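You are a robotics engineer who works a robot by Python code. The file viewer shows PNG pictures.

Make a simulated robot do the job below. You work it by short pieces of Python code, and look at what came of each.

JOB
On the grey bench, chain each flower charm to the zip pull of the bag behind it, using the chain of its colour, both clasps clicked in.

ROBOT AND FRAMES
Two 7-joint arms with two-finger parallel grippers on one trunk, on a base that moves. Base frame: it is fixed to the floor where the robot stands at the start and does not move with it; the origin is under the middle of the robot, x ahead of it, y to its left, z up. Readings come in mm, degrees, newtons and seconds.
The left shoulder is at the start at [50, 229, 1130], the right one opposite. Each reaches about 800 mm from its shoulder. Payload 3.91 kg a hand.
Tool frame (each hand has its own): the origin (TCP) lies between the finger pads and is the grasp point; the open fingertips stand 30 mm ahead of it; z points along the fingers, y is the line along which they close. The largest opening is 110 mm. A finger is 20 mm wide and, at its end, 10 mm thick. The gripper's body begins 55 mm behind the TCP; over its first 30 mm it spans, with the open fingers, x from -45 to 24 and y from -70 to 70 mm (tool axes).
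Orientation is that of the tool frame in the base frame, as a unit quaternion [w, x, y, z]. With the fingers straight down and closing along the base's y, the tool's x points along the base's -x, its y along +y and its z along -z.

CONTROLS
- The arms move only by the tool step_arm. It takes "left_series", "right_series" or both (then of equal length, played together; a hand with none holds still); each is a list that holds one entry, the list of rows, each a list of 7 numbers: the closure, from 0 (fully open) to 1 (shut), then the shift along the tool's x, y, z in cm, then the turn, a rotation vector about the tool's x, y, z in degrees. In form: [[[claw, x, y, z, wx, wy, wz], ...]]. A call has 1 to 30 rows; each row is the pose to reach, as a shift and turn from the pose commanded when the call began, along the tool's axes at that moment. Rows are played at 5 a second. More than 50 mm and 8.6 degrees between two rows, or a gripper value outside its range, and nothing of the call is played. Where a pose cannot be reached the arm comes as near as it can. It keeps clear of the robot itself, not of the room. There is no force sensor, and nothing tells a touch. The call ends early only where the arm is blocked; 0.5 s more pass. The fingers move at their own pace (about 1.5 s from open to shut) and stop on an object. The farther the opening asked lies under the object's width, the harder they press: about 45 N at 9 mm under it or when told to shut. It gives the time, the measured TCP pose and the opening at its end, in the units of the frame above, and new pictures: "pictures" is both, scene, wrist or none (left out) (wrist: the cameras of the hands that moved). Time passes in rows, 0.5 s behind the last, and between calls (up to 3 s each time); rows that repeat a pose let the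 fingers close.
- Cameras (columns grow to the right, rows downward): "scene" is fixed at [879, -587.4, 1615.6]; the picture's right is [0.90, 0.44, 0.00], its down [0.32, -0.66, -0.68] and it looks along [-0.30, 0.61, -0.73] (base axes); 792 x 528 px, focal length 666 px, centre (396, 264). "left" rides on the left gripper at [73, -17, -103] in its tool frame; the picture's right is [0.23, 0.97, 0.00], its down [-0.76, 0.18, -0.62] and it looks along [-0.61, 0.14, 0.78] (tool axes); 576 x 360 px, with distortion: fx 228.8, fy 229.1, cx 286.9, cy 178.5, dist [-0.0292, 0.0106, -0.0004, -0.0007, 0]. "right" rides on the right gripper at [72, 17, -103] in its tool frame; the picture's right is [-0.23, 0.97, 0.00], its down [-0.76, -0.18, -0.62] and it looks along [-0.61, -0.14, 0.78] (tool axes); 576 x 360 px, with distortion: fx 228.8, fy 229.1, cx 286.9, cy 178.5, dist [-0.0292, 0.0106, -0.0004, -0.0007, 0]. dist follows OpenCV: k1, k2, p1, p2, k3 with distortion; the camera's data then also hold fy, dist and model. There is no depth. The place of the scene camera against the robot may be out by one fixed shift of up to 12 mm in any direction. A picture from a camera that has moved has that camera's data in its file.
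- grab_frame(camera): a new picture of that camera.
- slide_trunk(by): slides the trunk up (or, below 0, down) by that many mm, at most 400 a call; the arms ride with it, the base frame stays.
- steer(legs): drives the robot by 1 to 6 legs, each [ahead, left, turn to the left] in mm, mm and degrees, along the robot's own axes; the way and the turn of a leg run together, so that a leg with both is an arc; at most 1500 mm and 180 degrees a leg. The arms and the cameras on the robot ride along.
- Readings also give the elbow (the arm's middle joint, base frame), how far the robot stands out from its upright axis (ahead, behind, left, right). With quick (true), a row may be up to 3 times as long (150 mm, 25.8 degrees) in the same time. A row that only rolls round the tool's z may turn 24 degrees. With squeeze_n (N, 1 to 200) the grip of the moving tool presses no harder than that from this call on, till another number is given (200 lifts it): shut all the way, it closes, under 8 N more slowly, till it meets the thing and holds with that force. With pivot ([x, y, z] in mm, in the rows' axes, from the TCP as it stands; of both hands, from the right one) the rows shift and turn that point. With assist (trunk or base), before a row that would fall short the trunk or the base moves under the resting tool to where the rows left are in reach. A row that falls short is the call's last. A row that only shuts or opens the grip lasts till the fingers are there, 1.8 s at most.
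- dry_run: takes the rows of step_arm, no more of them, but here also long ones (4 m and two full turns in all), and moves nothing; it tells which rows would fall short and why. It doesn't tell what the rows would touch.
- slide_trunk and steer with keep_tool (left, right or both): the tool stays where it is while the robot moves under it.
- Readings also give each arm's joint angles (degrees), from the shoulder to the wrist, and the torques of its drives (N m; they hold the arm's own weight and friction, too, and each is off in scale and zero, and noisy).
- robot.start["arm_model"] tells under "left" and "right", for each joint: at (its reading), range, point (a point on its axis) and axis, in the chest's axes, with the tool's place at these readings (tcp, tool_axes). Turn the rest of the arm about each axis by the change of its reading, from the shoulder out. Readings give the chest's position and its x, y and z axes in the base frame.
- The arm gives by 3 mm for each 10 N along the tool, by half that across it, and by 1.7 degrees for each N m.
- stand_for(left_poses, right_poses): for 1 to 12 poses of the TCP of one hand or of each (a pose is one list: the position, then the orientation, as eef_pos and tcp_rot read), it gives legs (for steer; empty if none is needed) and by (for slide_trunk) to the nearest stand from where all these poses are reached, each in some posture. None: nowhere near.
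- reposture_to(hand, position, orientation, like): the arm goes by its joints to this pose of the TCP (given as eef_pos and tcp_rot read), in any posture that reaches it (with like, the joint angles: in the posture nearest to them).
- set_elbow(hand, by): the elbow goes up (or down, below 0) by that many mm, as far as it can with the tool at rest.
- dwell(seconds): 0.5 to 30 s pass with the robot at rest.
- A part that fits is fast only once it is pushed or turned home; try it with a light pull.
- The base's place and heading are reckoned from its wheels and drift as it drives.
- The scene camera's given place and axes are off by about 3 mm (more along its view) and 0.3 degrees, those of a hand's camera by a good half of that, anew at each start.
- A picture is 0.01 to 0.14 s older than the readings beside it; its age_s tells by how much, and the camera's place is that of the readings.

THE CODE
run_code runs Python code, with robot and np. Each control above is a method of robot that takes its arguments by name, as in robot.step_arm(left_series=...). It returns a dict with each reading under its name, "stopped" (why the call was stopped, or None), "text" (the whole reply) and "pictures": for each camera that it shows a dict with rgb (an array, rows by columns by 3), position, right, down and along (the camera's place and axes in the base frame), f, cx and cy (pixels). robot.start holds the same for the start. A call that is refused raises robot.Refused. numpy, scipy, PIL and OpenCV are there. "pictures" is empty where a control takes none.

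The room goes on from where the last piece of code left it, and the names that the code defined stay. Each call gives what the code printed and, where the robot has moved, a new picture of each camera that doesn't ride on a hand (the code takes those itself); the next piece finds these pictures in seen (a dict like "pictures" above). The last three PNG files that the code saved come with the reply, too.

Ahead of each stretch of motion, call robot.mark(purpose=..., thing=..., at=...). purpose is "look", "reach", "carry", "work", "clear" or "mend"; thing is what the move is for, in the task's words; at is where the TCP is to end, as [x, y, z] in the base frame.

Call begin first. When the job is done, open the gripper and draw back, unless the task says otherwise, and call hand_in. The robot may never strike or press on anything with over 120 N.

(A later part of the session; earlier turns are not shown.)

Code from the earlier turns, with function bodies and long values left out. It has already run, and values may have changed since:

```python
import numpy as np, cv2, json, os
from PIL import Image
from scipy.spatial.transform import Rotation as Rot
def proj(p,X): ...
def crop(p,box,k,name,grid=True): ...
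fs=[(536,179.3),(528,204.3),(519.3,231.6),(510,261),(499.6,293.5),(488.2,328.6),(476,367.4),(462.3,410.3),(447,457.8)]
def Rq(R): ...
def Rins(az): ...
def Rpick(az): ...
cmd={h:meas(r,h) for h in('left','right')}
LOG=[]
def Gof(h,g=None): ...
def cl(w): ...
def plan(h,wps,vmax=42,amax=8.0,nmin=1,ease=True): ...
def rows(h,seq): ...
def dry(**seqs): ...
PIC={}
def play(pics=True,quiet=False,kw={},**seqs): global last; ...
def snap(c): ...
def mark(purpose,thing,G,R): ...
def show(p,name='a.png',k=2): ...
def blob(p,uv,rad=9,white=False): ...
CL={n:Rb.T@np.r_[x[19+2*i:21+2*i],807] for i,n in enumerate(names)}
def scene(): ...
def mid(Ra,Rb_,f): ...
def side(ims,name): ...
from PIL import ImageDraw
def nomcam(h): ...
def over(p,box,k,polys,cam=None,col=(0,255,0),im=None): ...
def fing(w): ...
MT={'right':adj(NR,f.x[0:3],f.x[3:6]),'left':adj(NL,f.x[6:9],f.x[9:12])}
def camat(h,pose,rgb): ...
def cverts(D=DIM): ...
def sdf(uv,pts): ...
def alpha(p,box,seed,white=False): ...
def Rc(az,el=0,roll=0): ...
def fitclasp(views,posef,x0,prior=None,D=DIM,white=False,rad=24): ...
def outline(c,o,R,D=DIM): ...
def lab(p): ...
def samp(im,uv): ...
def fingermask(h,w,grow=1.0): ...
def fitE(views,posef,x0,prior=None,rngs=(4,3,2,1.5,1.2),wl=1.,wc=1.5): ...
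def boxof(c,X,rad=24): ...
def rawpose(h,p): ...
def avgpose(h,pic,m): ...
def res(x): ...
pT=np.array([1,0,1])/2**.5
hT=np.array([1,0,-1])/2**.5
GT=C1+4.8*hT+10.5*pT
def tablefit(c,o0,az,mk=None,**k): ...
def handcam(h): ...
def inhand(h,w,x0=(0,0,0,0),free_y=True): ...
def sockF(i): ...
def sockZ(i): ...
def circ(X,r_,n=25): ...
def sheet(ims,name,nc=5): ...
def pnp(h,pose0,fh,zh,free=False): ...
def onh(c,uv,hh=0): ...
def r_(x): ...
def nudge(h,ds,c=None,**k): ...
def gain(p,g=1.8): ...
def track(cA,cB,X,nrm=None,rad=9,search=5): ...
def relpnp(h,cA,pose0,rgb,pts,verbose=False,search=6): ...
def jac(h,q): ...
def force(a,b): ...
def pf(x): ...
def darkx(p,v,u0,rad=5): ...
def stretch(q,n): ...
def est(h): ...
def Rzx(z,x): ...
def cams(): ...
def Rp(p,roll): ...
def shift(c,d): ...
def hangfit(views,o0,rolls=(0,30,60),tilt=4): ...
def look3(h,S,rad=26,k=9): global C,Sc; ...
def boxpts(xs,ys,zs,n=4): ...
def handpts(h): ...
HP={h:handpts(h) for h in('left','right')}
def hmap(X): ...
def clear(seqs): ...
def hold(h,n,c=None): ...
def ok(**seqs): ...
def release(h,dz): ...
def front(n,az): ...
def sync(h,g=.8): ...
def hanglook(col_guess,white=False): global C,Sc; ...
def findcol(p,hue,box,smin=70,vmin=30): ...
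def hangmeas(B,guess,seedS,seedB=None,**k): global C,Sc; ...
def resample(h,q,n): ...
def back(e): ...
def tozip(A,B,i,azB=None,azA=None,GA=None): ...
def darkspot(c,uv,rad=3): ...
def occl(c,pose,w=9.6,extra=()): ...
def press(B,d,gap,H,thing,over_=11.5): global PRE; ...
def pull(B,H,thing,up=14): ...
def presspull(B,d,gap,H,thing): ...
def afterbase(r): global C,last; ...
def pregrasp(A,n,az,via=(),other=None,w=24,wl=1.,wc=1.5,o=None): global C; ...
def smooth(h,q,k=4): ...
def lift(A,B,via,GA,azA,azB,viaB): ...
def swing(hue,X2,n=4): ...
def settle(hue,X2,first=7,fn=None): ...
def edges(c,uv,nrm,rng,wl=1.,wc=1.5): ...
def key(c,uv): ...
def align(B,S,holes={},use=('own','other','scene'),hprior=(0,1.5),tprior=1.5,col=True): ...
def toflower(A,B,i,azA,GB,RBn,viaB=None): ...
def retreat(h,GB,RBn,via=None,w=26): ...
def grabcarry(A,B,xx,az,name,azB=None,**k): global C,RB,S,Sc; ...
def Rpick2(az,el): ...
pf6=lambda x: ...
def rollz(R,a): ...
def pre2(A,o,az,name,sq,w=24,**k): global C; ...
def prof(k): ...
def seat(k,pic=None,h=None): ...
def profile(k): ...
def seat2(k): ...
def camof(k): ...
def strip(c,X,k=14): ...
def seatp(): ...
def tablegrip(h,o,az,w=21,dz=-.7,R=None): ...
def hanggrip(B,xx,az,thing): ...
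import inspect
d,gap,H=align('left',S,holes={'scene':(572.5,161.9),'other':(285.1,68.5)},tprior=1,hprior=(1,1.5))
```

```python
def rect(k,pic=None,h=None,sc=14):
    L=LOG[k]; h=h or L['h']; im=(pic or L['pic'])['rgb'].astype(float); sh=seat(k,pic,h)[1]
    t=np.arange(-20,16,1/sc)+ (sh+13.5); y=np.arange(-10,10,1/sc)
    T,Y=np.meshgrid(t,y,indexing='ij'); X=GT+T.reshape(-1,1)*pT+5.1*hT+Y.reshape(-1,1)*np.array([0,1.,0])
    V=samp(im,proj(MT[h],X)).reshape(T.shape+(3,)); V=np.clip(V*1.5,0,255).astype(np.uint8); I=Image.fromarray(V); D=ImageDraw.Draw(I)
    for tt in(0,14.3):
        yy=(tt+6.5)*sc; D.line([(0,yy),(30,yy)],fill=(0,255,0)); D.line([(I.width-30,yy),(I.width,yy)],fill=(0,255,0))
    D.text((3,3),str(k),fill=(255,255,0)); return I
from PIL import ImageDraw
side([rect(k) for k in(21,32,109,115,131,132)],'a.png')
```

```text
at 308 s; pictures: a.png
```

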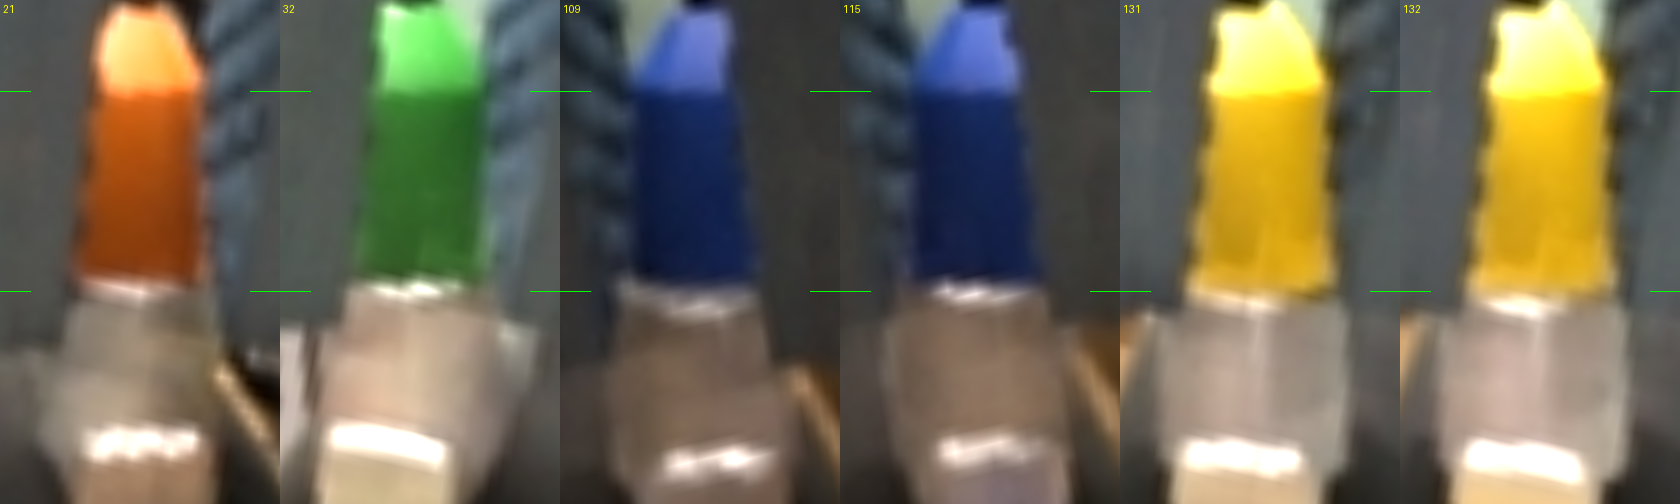

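```python
mark("work","press yellow clasp home into the zip pull",H,cmd['left'][1])
r=nudge('left',[[-.6,0,-7],[-1,0,-14],[-1,0,-19],[-1,0,-21]]); print(force(PRE,-1)[0]); k1=len(LOG)-1
print(seat(k1))
mark("work","light pull on yellow clasp",H+[0,0,2.5],cmd['left'][1])
r=nudge('left',[[0,0,10],[0,0,19],[0,0,23.5]]); print(force(PRE,-1)[0]); seatp()
side([rect(k) for k in(32,115,131,132,k1,k1+1)],'a.png')
```

```text
#133 left t=308.8 G=[802.8  194.47 932.76] err=[ 0.04  0.76 15.9 ] rot=[-0.44 -2.03  0.11] w=9.5 q=[ 103   34 -115   88 -120   42 -118] elb=[ 443.  437. 1185.] chz=1132.4
[-11.45   3.79  31.38]
(np.float64(4.03), np.float64(-11.12), np.float64(15.14))
#134 left t=309.8 G=[802.8  194.47 956.26] err=[-0.46  0.82 -0.9 ] rot=[-0.08  0.16  0.11] w=9.5 q=[ 105   34 -116   88 -115   43 -121] elb=[ 445.  432. 1194.] chz=1130.2
[-0.17  0.86 -0.62]
seat [(4.03, -11.12, 15.14), (4.55, -11.09, 15.64)]
at 310 s; pictures: scene, a.png
```

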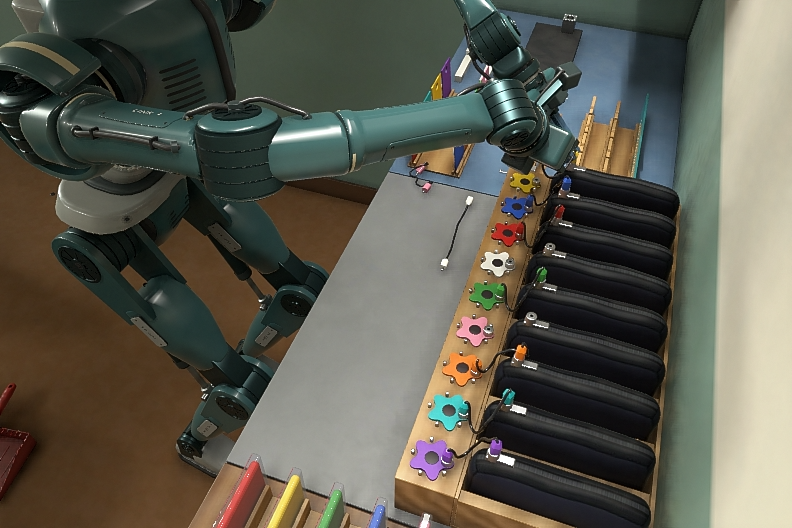

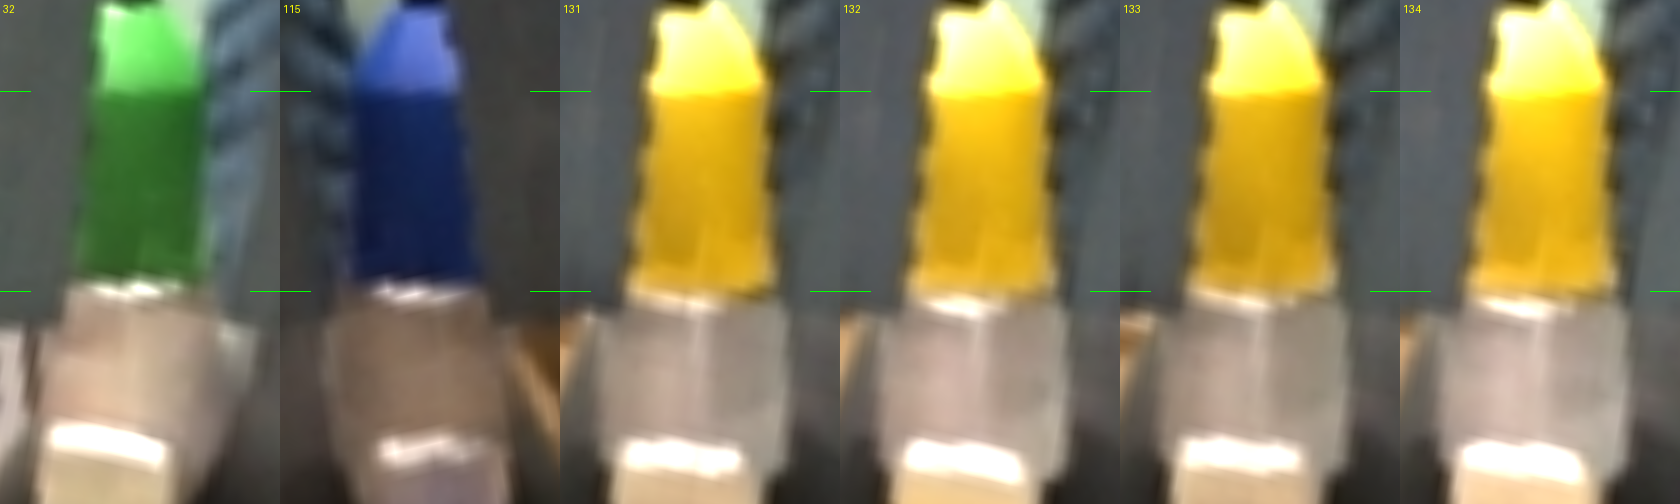

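```python
p0=PIC['right']; p1=snap('right'); Sc2=scene()
side([crop(gain(p0,1.3),(255,35,320,95),9,None),crop(gain(p1,1.3),(255,35,320,95),9,None),crop(gain(Sc2,1.3),(555,135,600,195),9,None)],'a.png')
side([crop(gain(LOG[k]['pic'],1.3),(220,60,360,190),4,None) for k in(130,133,134)],'b.png')
```

```text
at 310 s; pictures: a.png, b.png
```

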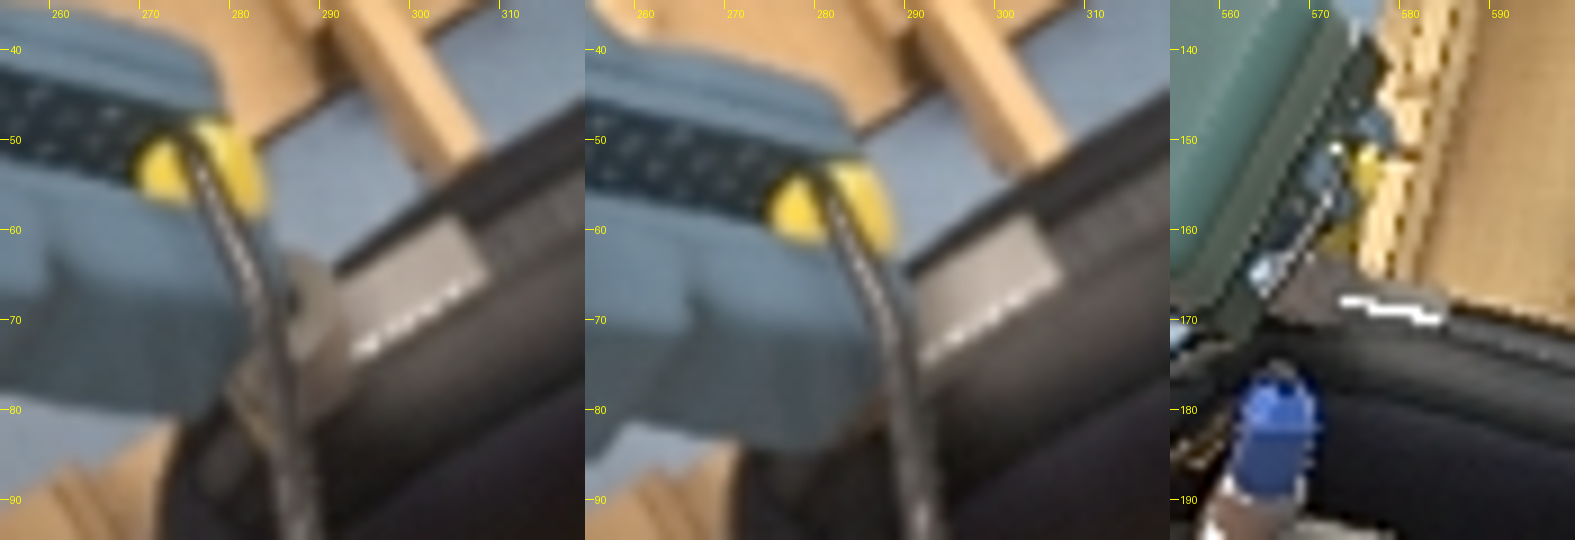

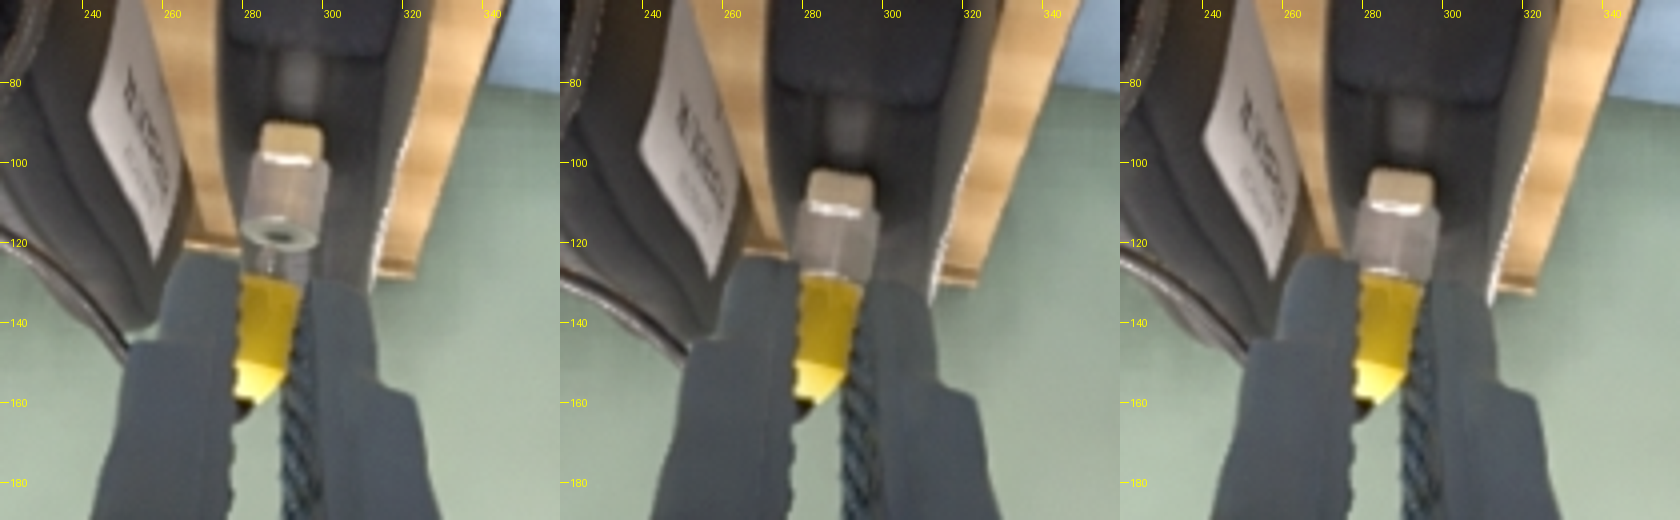

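```python
def prev(k):
    h=LOG[k]['h']; j=k-1
    while LOG[j]['h']!=h: j-=1
    return j
def facelen(k):
    L=LOG[k]; h=L['h']; im=L['pic']['rgb'].astype(float); t=np.arange(-19,8,.05); out=[]
    for y in(-3.2,3.2): out.append(samp(im,proj(MT[h],GT+np.outer(t,pT)+5.1*hT+[0,y-(1 if h=='right' else -1)*.3,0])))
    V=np.mean(out,0); g=np.linalg.norm(V[16:]-V[:-16],axis=1); tg=t[8:-8]; sh=seat(k)[1]; m=(tg>sh+11.5)&(tg<sh+16); j=np.where(m)[0][g[m].argmax()]; w=np.clip(g-.7*g[j],0,None)*(np.abs(tg-tg[j])<1.)
    return round(float((w*tg).sum()/w.sum()-sh),2)
for k in(21,32,37,50,55,66,71,89,94,109,113,115,120,131,133):
    j=prev(k) if k not in(115,133) else {115:112,133:130}[k]
    print(k,LOG[k]['h'],'F',force(j,k)[0],'seat',float(seat(k)[2]),'body len before',facelen(j))
side([rect(prev(k)) for k in(21,32,109,120,89,131)],'a.png')
```

```text
21 left F [-2.35  0.3  20.66] seat 14.29 body len before 13.49
32 left F [-6.48  3.09 21.11] seat 14.25 body len before 13.77
37 right F [-3.34 -1.09 18.62] seat 13.97 body len before 13.64
50 left F [-2.62  1.3  21.67] seat 15.07 body len before 13.71
55 right F [-2.9  -1.76 16.65] seat 14.82 body len before 14.06
66 right F [-1.76 -2.48 15.57] seat 15.36 body len before 14.11
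71 left F [-4.64  1.56 23.91] seat 14.15 body len before 13.73
89 left F [-2.28  1.09 19.75] seat 15.15 body len before 14.04
94 right F [-4.01 -2.06 18.81] seat 13.99 body len before 13.81
109 right F [-4.79 -0.12 18.99] seat 15.51 body len before 13.96
113 right F [-0.75 -0.43 16.31] seat 14.69 body len before 13.97
115 right F [-5.9  -2.87 28.76] seat 14.6 body len before 13.97
120 left F [-6.35  3.02 20.66] seat 13.88 body len before 13.52
131 left F [-5.4   3.22 19.52] seat 15.25 body len before 14.21
133 left F [-11.45   3.79  31.38] seat 15.14 body len before 14.21
at 310 s; pictures: a.png
```

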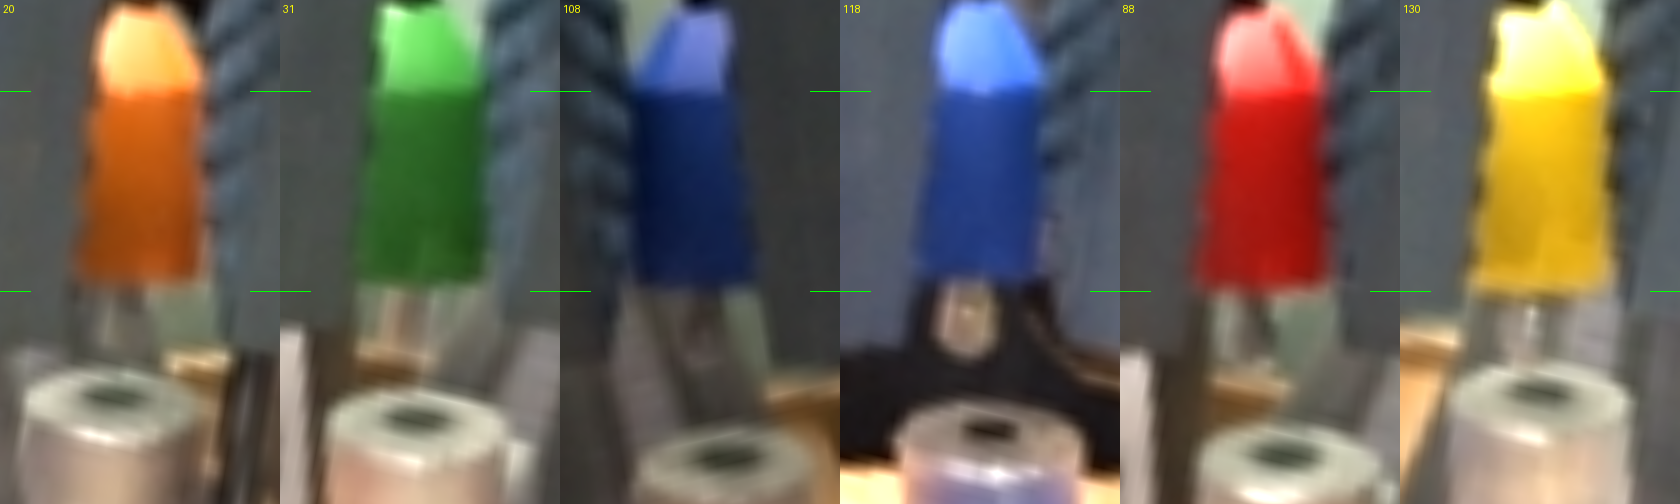

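```python
mark("clear","yellow clasp on the zip pull",H+[0,0,2],cmd['left'][1])
release('left',-4.5); p=snap('left'); LOG[-1]['pic']=p; print(seat(len(LOG)-1)); rect(len(LOG)-1).save('a.png')
for azA in(0,10,20,30):
    sq,S,RA=toflower('right','left',0,azA,[668,315,1000],Rins(-18)); print(azA,ok(**sq))
```

```text
(np.float64(4.52), np.float64(-16.45), np.float64(20.97))
span 113.44517158022198
{'right': 22, 'left': 8} every row is in reach {'left': (53, 0), 'right': (33, 21), 'hands': (34, 15)}
0 True
span 113.26930798466297
{'right': 23, 'left': 8} every row is in reach {'left': (53, 0), 'right': (15, 22), 'hands': (46, 0)}
10 True
span 113.16432571700672
{'right': 23, 'left': 8} every row is in reach {'left': (53, 0), 'right': (15, 22), 'hands': (46, 0)}
20 True
span 113.10159932671388
{'right': 24, 'left': 8} every row is in reach {'left': (53, 0), 'right': (15, 23), 'hands': (46, 0)}
30 True
at 311 s; pictures: scene, a.png
```

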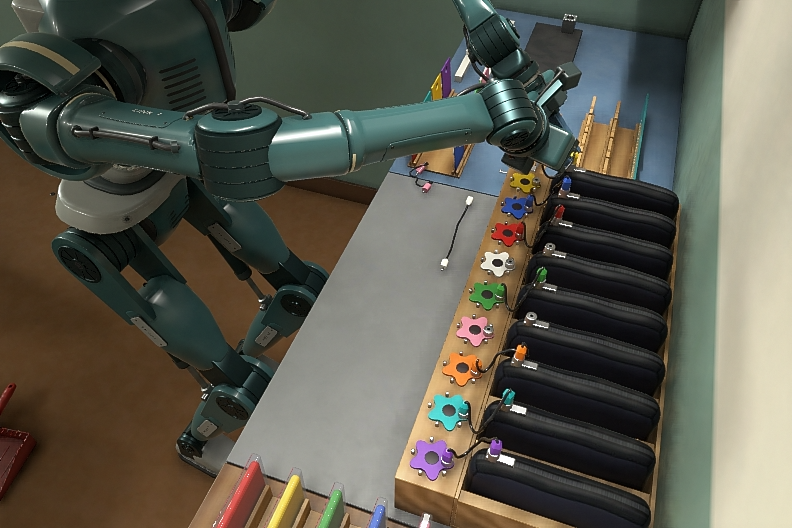

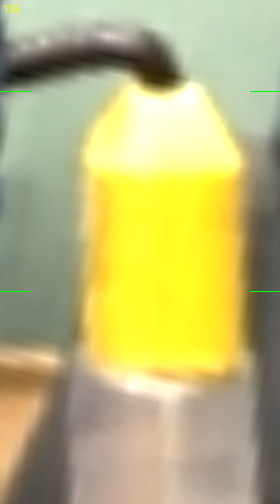

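```python
sq,S,RA=toflower('right','left',0,0,[668,315,1000],Rins(-18))
if ok(**sq):
    mark("carry","yellow clasp to the yellow flower",S,RA); play(**sq); C=cams(); Sc=scene()
    d,gap,H=align('right',S,use=('own','scene'),holes={'scene':fs[0]},hprior=(1,1),tprior=.5)
```

```text
span 113.06409311850973
{'right': 22, 'left': 8} every row is in reach {'left': (53, 0), 'right': (33, 21), 'hands': (35, 15)}
#136 right t=316.0 G=[751.26 194.42 912.3 ] err=[ 0.58 -1.59 -0.34] rot=[ 0.03 -0.12  0.33] w=9.8 q=[  98  -19 -118   55 -114   60  -91] elb=[ 469.  -65. 1161.] chz=1130.7
#137 left t=316.0 G=[ 668.  315. 1000.] err=[ 3.07 -2.48  0.86] rot=[-0.18  0.16  0.35] w=23.4 q=[ 119   70 -118  118 -108   47 -140] elb=[ 297.  563. 1184.] chz=1130.7
holes {'own': array([286.79, 116.6 ]), 'scene': array([536. , 179.3])} H-S [0.19 1.33 0.09]
fit p,y,h,tilt [ 0.27  0.46  1.82 -0.17 -0.14] sd [0.15 0.1  0.43 0.54] ball-hole [-1.71 -2.52  7.41] face gap 12.6
at 316 s; pictures: scene, a.png
```

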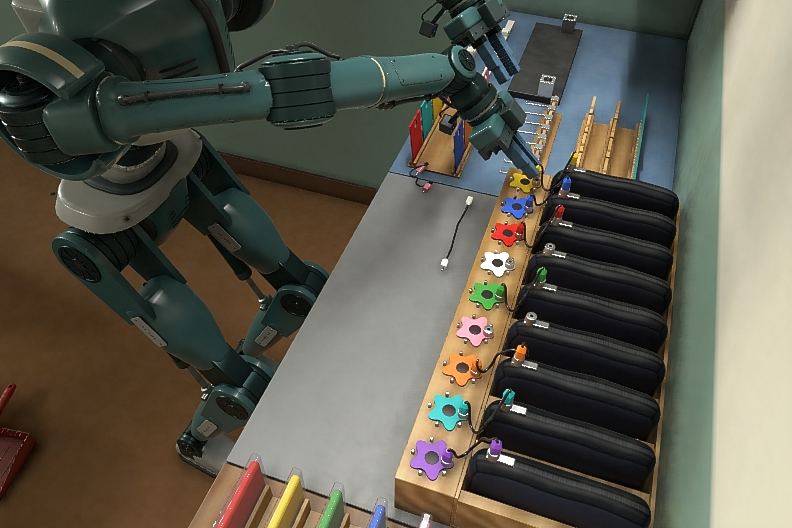

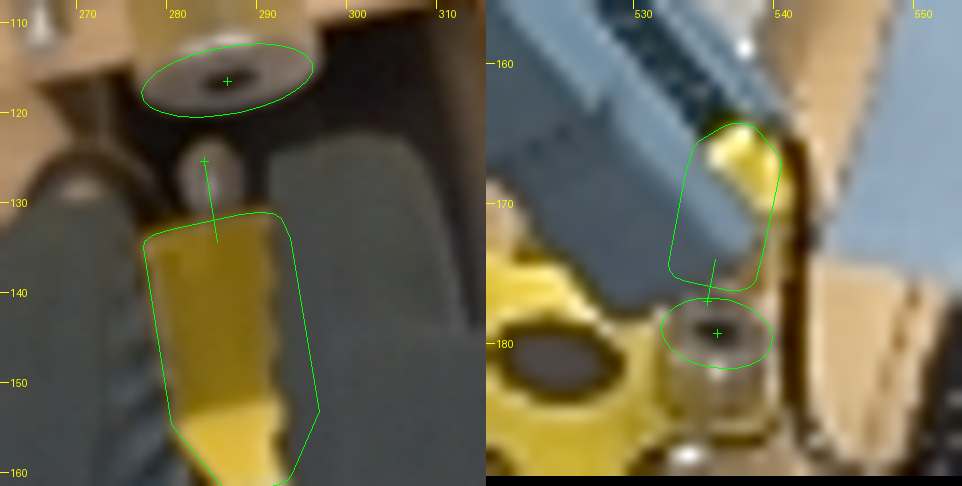

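```python
e=presspull('right',d+[0,-.25,0],gap,H,"yellow clasp into the flower"); seatp(); print(facelen(136))
side([rect(k) for k in(136,len(LOG)-2,len(LOG)-1)],'b.png')
```

```text
#138 right t=317.6 G=[752.97 196.69 888.19] err=[-1.48  0.01 10.97] rot=[ 0.1  -1.25  0.02] w=9.8 q=[  94  -19 -116   53 -119   61  -91] elb=[ 468.  -62. 1144.] chz=1129.8
force [-5.55 -2.41 18.87] face-hole [0.59 0.56 0.85]
#139 right t=318.6 G=[752.97 196.69 902.19] err=[ 0.57  0.37 -1.13] rot=[-0.02 -0.01  0.18] w=9.8 q=[  95  -19 -115   53 -118   62  -92] elb=[ 467.  -62. 1145.] chz=1128.8
force [ 0.7  -0.32 -0.41] face-hole [2.25 0.96 2.44]
seat [(1.73, -12.48, 14.21), (1.83, -12.49, 14.32)]
13.9
at 319 s; pictures: scene, a.png, b.png
```

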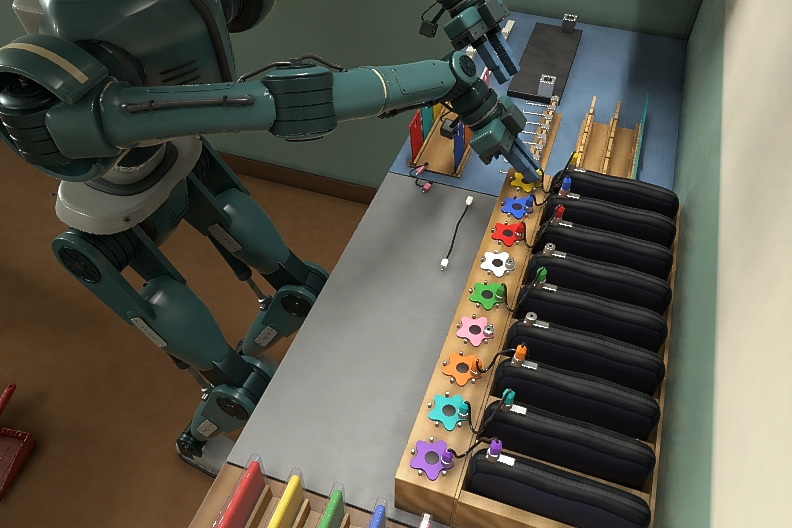

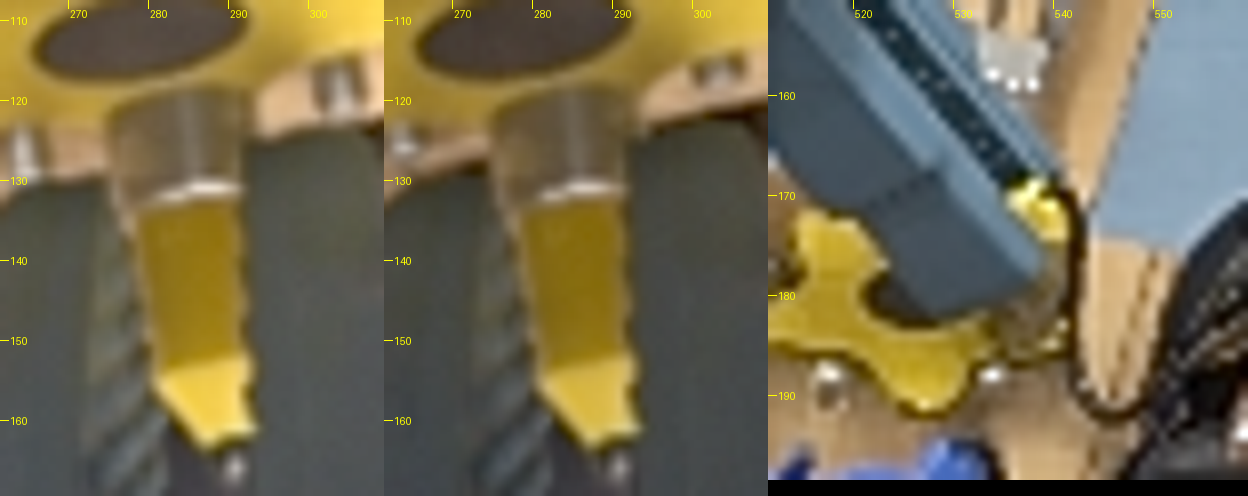

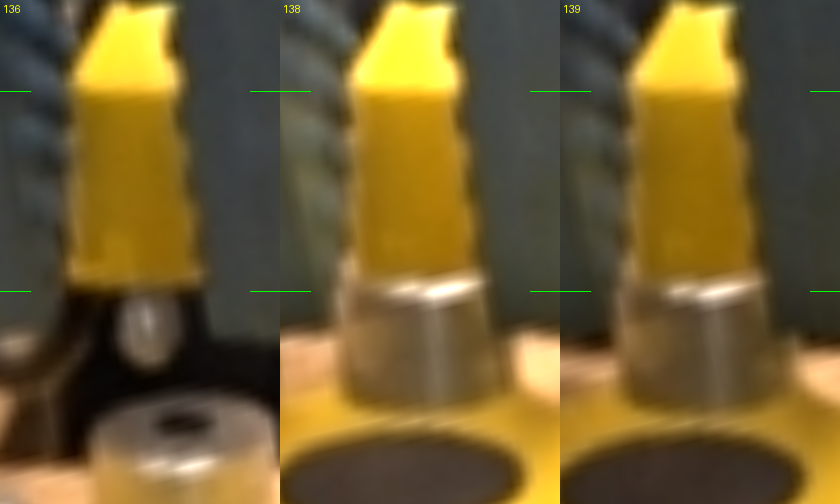

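```python
mark("clear","yellow clasp on the flower",H+[0,0,2],cmd['right'][1]); release('right',-2.5)
PIC['left']=snap('left'); PIC['right']=snap('right'); C=cams(); Sc=scene()
print(CL['whiteL'],CL['whiteR'])
side([Image.fromarray(gain(C['left'],1.3)['rgb']),Image.fromarray(gain(C['right'],1.3)['rgb'])],'a.png')
side([crop(Sc,(430,188,486,278),8,None),crop(gain(Sc,1.2),(400,150,450,200),14,None)],'b.png')
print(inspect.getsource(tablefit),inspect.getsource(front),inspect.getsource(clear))
```

```text
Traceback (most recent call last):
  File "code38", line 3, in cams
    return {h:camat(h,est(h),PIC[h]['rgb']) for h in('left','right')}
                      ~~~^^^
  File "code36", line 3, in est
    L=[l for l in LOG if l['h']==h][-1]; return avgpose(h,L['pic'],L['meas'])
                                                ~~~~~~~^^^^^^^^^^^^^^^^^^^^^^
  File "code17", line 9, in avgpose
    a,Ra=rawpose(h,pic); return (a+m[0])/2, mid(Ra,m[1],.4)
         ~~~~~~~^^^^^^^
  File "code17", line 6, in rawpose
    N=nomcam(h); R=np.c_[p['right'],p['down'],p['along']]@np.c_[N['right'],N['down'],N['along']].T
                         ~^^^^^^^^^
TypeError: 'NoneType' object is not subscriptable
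at 319 s; pictures: scene
```

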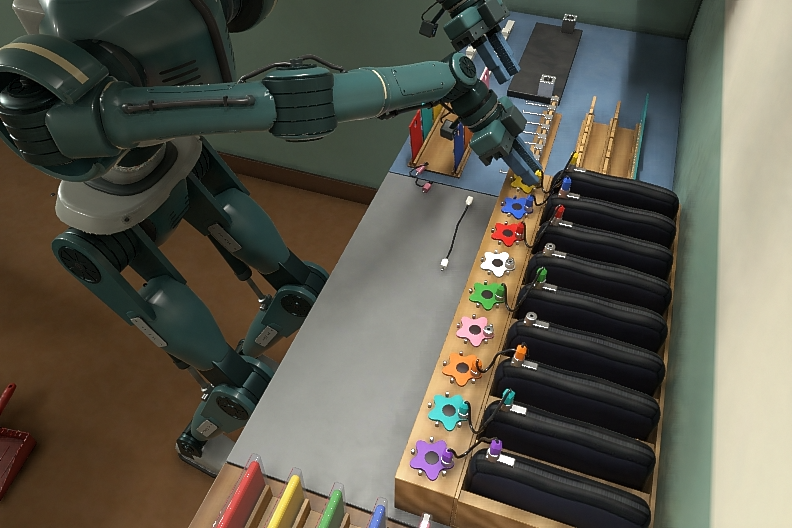

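```python
LOG[-1]['pic']=PIC['right']; C=cams(); Sc=scene()
print(CL['whiteL'],CL['whiteR'])
side([Image.fromarray(gain(C['left'],1.3)['rgb']),Image.fromarray(gain(C['right'],1.3)['rgb'])],'a.png')
side([crop(Sc,(430,188,486,278),8,None),crop(gain(Sc,1.2),(400,150,450,200),14,None)],'b.png')
```

```text
[638.59 208.59 808.59] [639.5   45.21 808.59]
at 319 s; pictures: a.png, b.png
```

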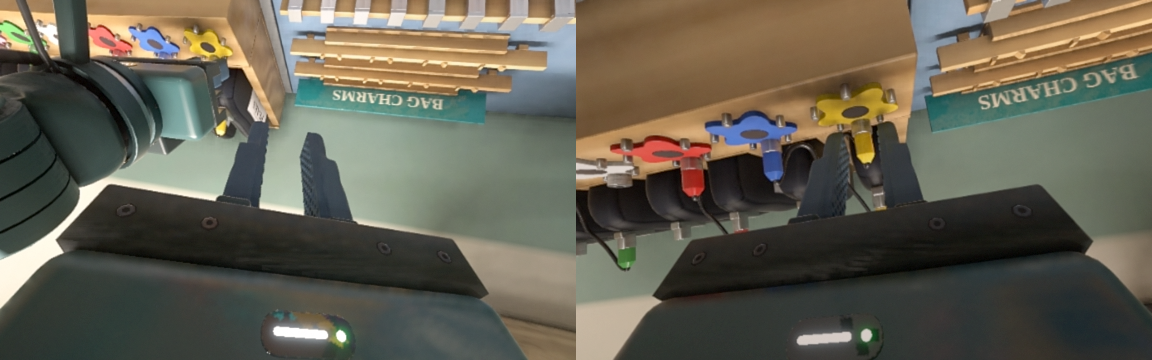

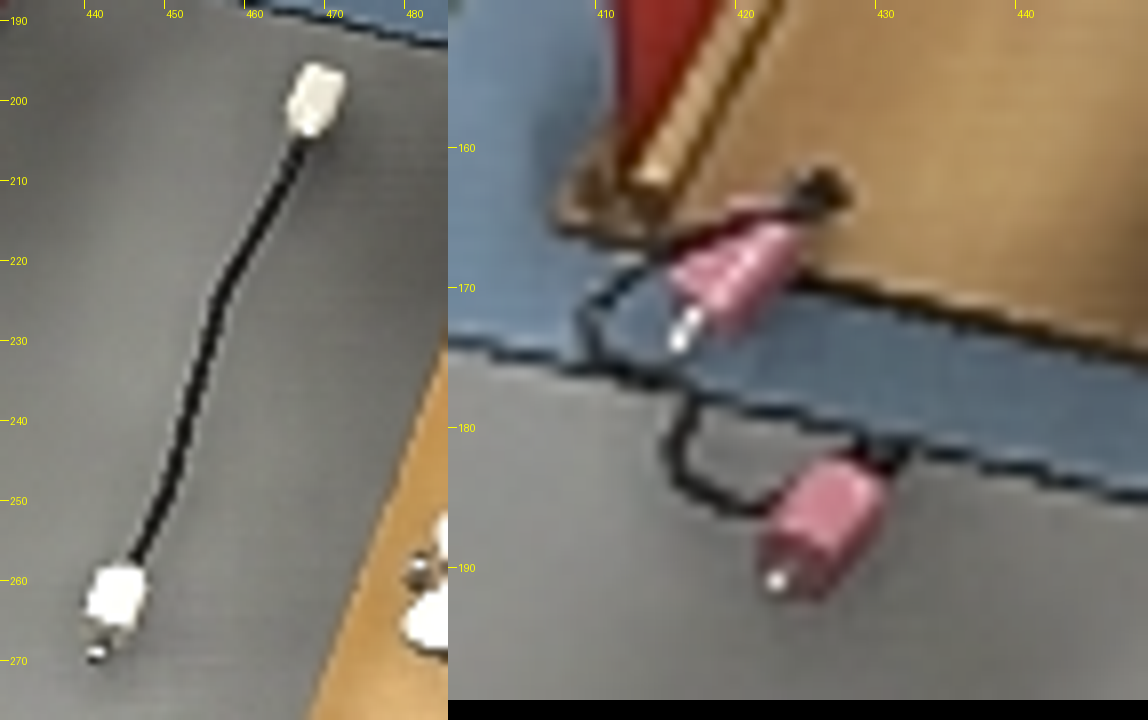

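```python
o,az,cost=tablefit(Sc,CL['whiteL']+[0,8,0],88); print(o,az,cost)
o2,az2,cost=tablefit(Sc,CL['whiteR']+[0,-8,0],-90); print(o2,az2,cost)
side([over(Sc,boxof(Sc,o,14),16,outline(Sc,o,Rc(az))),over(Sc,boxof(Sc,o2,14),16,outline(Sc,o2,Rc(az2)))],'a.png')
print(HP['right'].shape); print(np.round(HP['right'][np.abs(HP['right'][:,1])>45]))
for k,L in enumerate(LOG):
    if L.get('cmd') is None: continue
    G=L['cmd'][0]+L['cmd'][1]@GT
    if G[2]<812: pp=L['cmd'][1]@pT; print(k,L['h'],G,round(np.degrees(np.arctan2(pp[1],pp[0])),1),L['w'])
```

```text
[640.53 218.12 806.9 ] 91.15968869051305 13.10145340304781
[641.8   37.78 806.9 ] -89.79741631294284 2.7938508434138916
(196, 3)
[[ -24.  -55.  -55.]
 [ -24.  -55.  -73.]
 [ -24.  -55.  -92.]
 [ -24.  -55. -110.]
 [ -24.   55.  -55.]
 [ -24.   55.  -73.]
 [ -24.   55.  -92.]
 [ -24.   55. -110.]
 [  -8.  -55.  -55.]
 [  -8.  -55.  -73.]
 [  -8.  -55.  -92.]
 [  -8.  -55. -110.]
 [  -8.   55.  -55.]
 [  -8.   55.  -73.]
 [  -8.   55.  -92.]
 [  -8.   55. -110.]
 [   8.  -55.  -55.]
 [   8.  -55.  -73.]
 [   8.  -55.  -92.]
 [   8.  -55. -110.]
 [   8.   55.  -55.]
 [   8.   55.  -73.]
 [   8.   55.  -92.]
 [   8.   55. -110.]
 [  24.  -55.  -55.]
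 [  24.  -55.  -73.]
 [  24.  -55.  -92.]
 [  24.  -55. -110.]
 [  24.   55.  -55.]
 [  24.   55.  -73.]
 [  24.   55.  -92.]
 [  24.   55. -110.]]
1 right [509.4   84.23 809.3 ] 90.2 23.6
2 right [508.6   84.23 807.9 ] 90.2 9.6
26 right [557.92 -62.44 806.9 ] 85.3 9.6
44 right [ 568.01 -110.9   805.9 ] 88.0 9.6
60 left [ 644.26 -187.04  806.1 ] -83.0 9.6
80 right [670.22 -69.53 801.9 ] 80.1 10.3
81 right [630.22 -79.53 801.9 ] 80.1 22.0
83 right [631.08 -71.82 805.9 ] 90.0 9.6
99 right [629.98 147.71 803.06] 169.0 9.9
100 right [595.26 100.47 801.3 ] 95.0 21.6
103 left [596.22  92.07 806.4 ] -85.4 9.7
125 right [ 588.09 -170.46  806.2 ] 90.5 9.8
at 319 s; pictures: a.png
```

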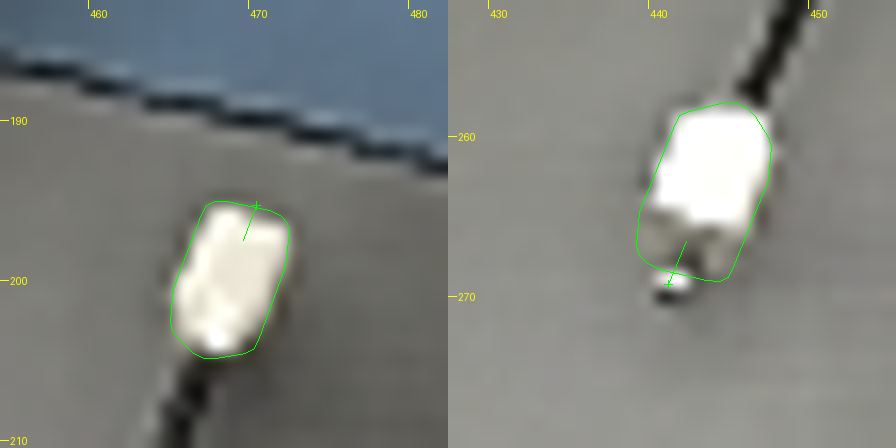

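```python
h='right'; G=Gof(h); R=cmd[h][1]; azg=85; Rp=Rpick(azg); ow=o.copy()
q=plan(h,[(G-R[:,2]*20+[0,0,3],R,cl(21)),(np.array([690,192,935.]),mid(R,Rp,.3),cl(22)),(np.array([640,198,895.]),mid(R,Rp,.85),cl(22)),(ow+[-4,-5,45],Rp,cl(22)),(ow+[-1.5,-2,24],Rp,cl(22))],vmax=32)
sq={h:q}; print(ok(**sq))
print([round((X[:,2]-hmap(X)).min()) for X in [HP[h]@R_.T+p for p,R_,c in q]])
print(LOG[124]['cmd'][0]+LOG[124]['cmd'][1]@GT, LOG[59]['cmd'][0]+LOG[59]['cmd'][1]@GT)
```

```text
{'right': 18} every row is in reach {'right': (35, 0), 'hands': (21, 7)}
False
[35, 53, 68, 82, 149, 150, 150, 149, 145, 137, 133, 126, 117, 108, 94, 72, 51, 42]
[620. 165. 930.] [ 620. -325.  925.]
at 319 s; pictures: scene
```

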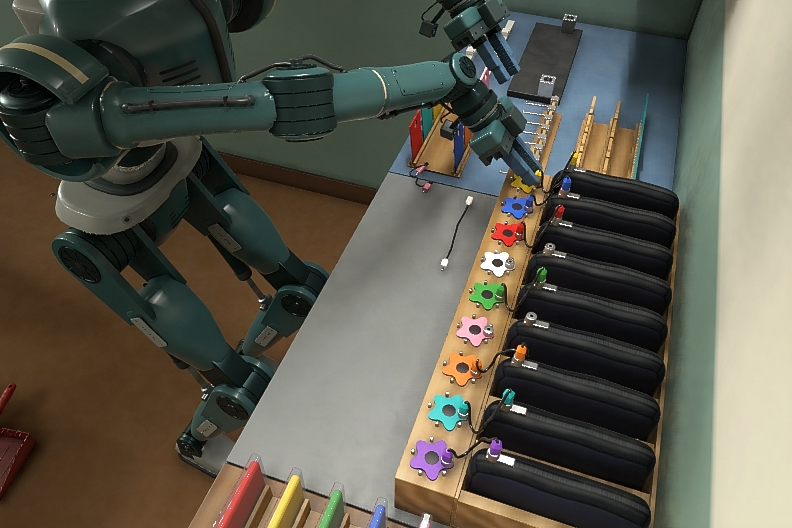

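```python
q=plan(h,[(G-R[:,2]*20+[0,0,3],R,cl(21)),(np.array([690,176,930.]),mid(R,Rp,.3),cl(22)),(np.array([642,186,890.]),mid(R,Rp,.85),cl(21)),(ow+[-4,-5,45],Rp,cl(21)),(ow+[-1.5,-2,24],Rp,cl(21))],vmax=32)
o,az=pre2('right',ow,91,'white',{h:q},w=21)
```

```text
{'right': 18} every row is in reach {'right': (35, 0), 'hands': (37, 7)}
#141 right t=323.2 G=[639.03 216.12 830.9 ] err=[-1.66 -1.1  -2.38] rot=[0.16 0.04 0.02] w=21.4 q=[ 69   7 -85  70 -87  44 -33] elb=[ 471. -199. 1021.] chz=1129.0
[641.51 218.09 806.9 ] 89.64996732392935 4.040548601172972
at 323 s; pictures: scene, a.png
```

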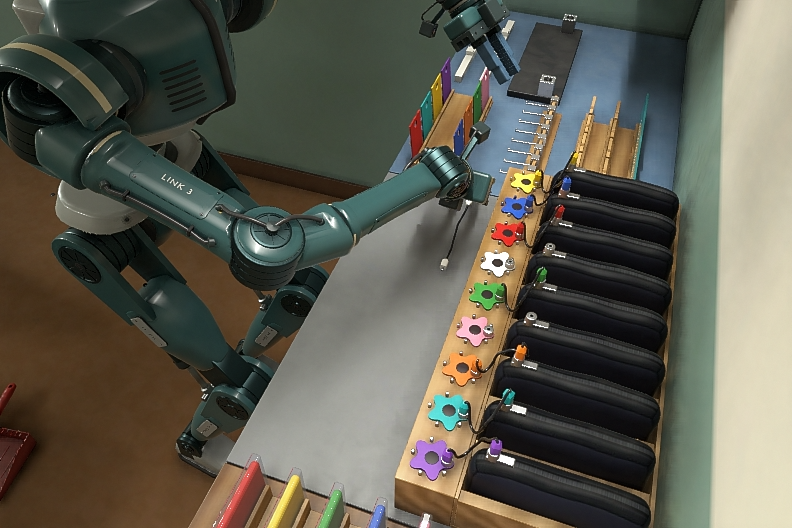

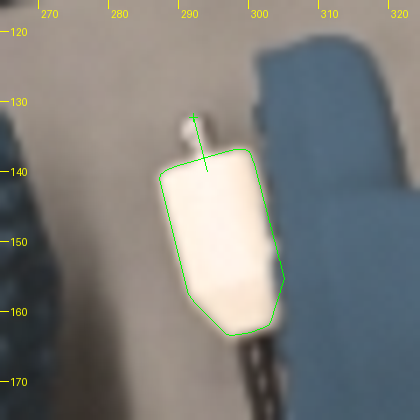

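```python
PW=C['right']
im=tablegrip('right',o,85,w=19); side([im,Image.fromarray(PIC['right']['rgb'])],'a.png')
crop(gain(PW,1.2),(120,60,260,200),6,'b.png')
```

```text
#142 right t=324.8 G=[641.6  216.84 806.2 ] err=[-1.35  0.36 -0.38] rot=[-0.07 -0.01 -0.01] w=9.5 q=[ 67   6 -86  66 -87  43 -36] elb=[ 465. -192. 1007.] chz=1129.0
in hand [ 1.19 -0.15 -0.49  2.19] 6.99092647965019 z 805.5441503131044
at 325 s; pictures: scene, a.png, b.png
```

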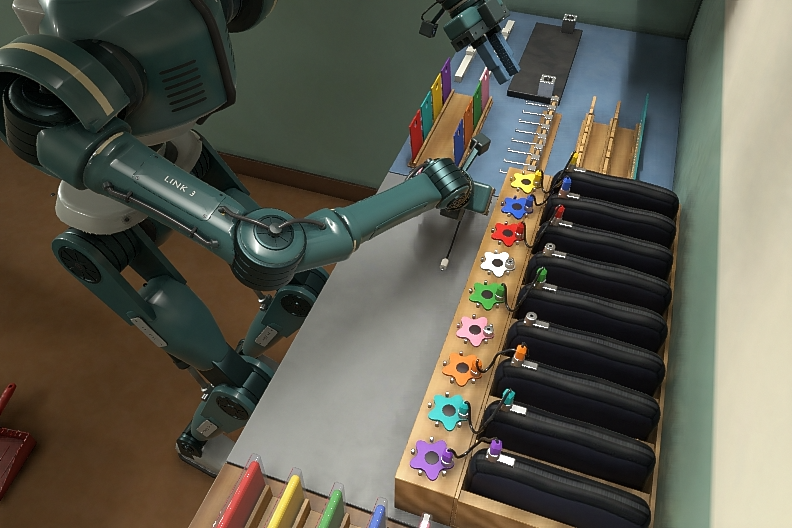

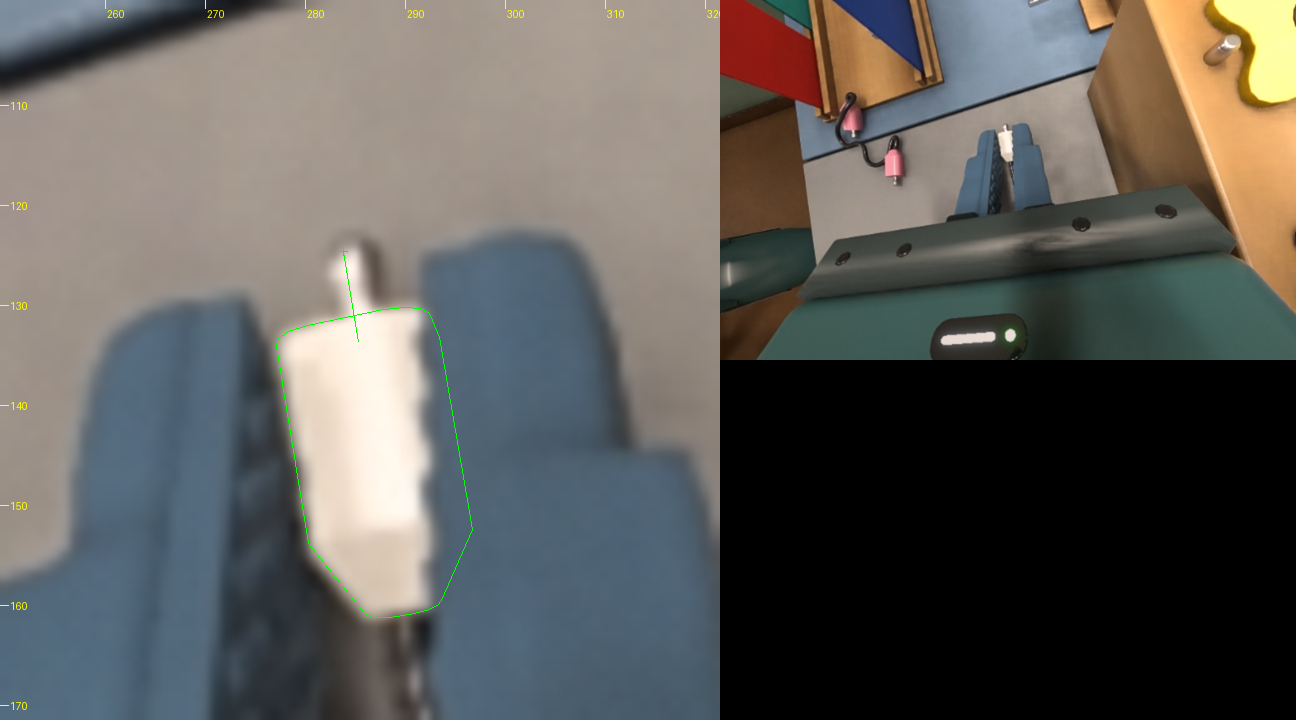

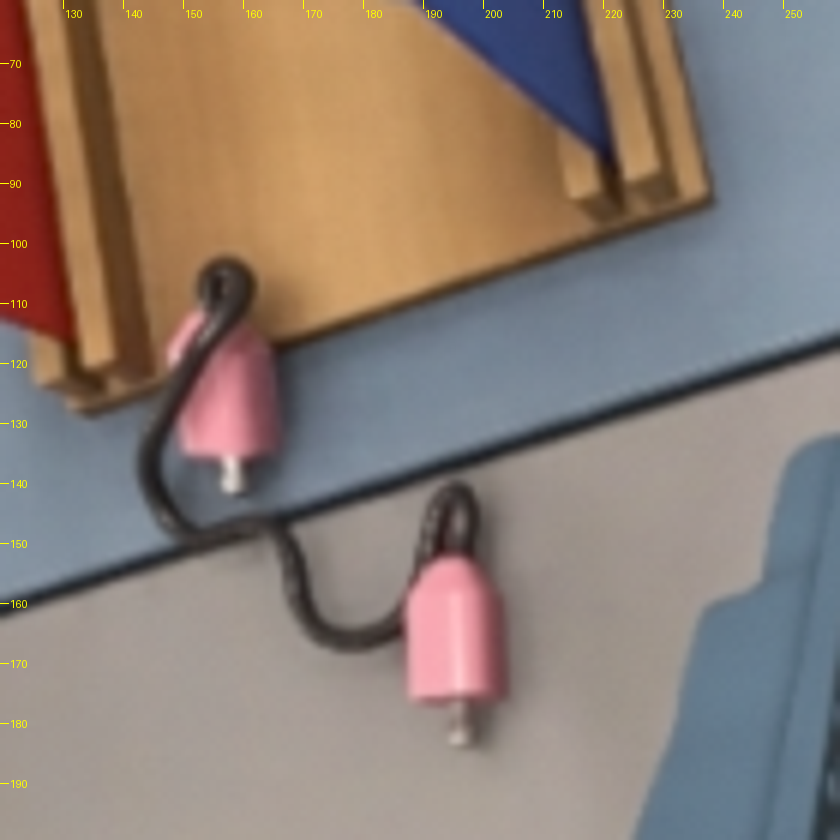

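```python
PW2=cams()['right']
sq,X2=lift('right','left',[[637,185,885],[634,118,985]],[632,80,1060],75,-5,[[625,265,975],[585,150,915]])
for extra in(0,2,4,6):
    s2={'right':sq['right'],'left':hold('left',extra)+sq['left']}
    if ok(**s2): break
print(extra,X2)
```

```text
{'right': 15, 'left': 15} every row is in reach {'left': (77, 4), 'right': (21, 0), 'hands': (63, 7)}
0 [625.92  57.3  897.6 ]
at 325 s; pictures: scene
```

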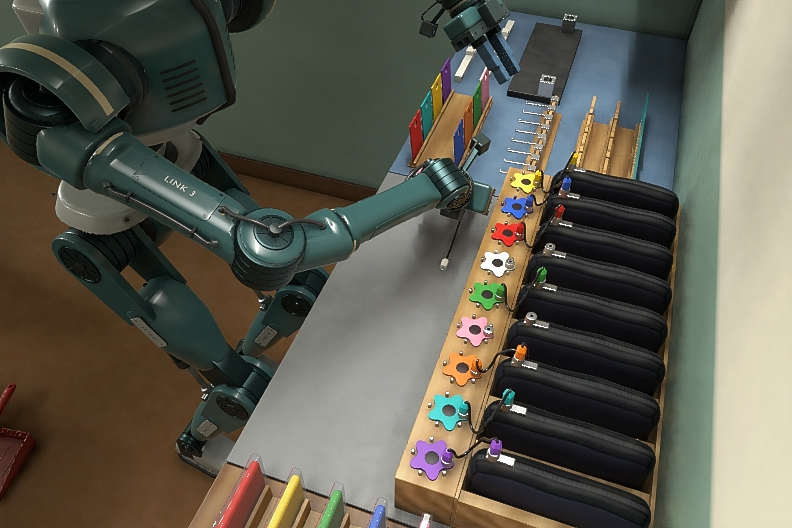

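```python
mark("carry","white chain, lifted so its second clasp dangles",[632,80,1060],Rpick(75)); play(**s2)
def findwhite(c,X=X2):
    b=boxof(c,X+[0,0,8],20); b=[int(v) for v in b]; im=c['rgb'][b[1]:b[3],b[0]:b[2]].astype(float).mean(2); bg=np.median(im); w=np.clip(im-bg-25,0,None)
    yy,xx_=np.mgrid[b[1]:b[3],b[0]:b[2]]; return np.array([(w*xx_).sum(),(w*yy).sum()])/max(w.sum(),1e-6)
uv=settle(None,X2,9,fn=findwhite)
PIC['left']=snap('left'); C=cams(); Sc=scene()
side([crop(gain(C['left'],1.),boxof(C['left'],X2+[0,0,8],26),9,None),crop(Sc,boxof(Sc,X2+[0,0,8],14),17,None)],'a.png')
```

```text
#143 right t=328.3 G=[ 632.   80. 1060.] err=[-0.48  1.54 -0.18] rot=[-0.02 -0.08 -0.04] w=9.5 q=[ 90  32 -74  98 -81  61 -10] elb=[ 453. -327. 1138.] chz=1131.6
#144 left t=328.3 G=[590.05  60.44 897.6 ] err=[-1.69  2.48  1.46] rot=[0.09 0.07 0.14] w=25.4 q=[  97   18 -111  122 -140   83  -69] elb=[ 482.  352. 1159.] chz=1131.6
338.1 [441.89 206.17] 0.1
at 338 s; pictures: scene, a.png
```

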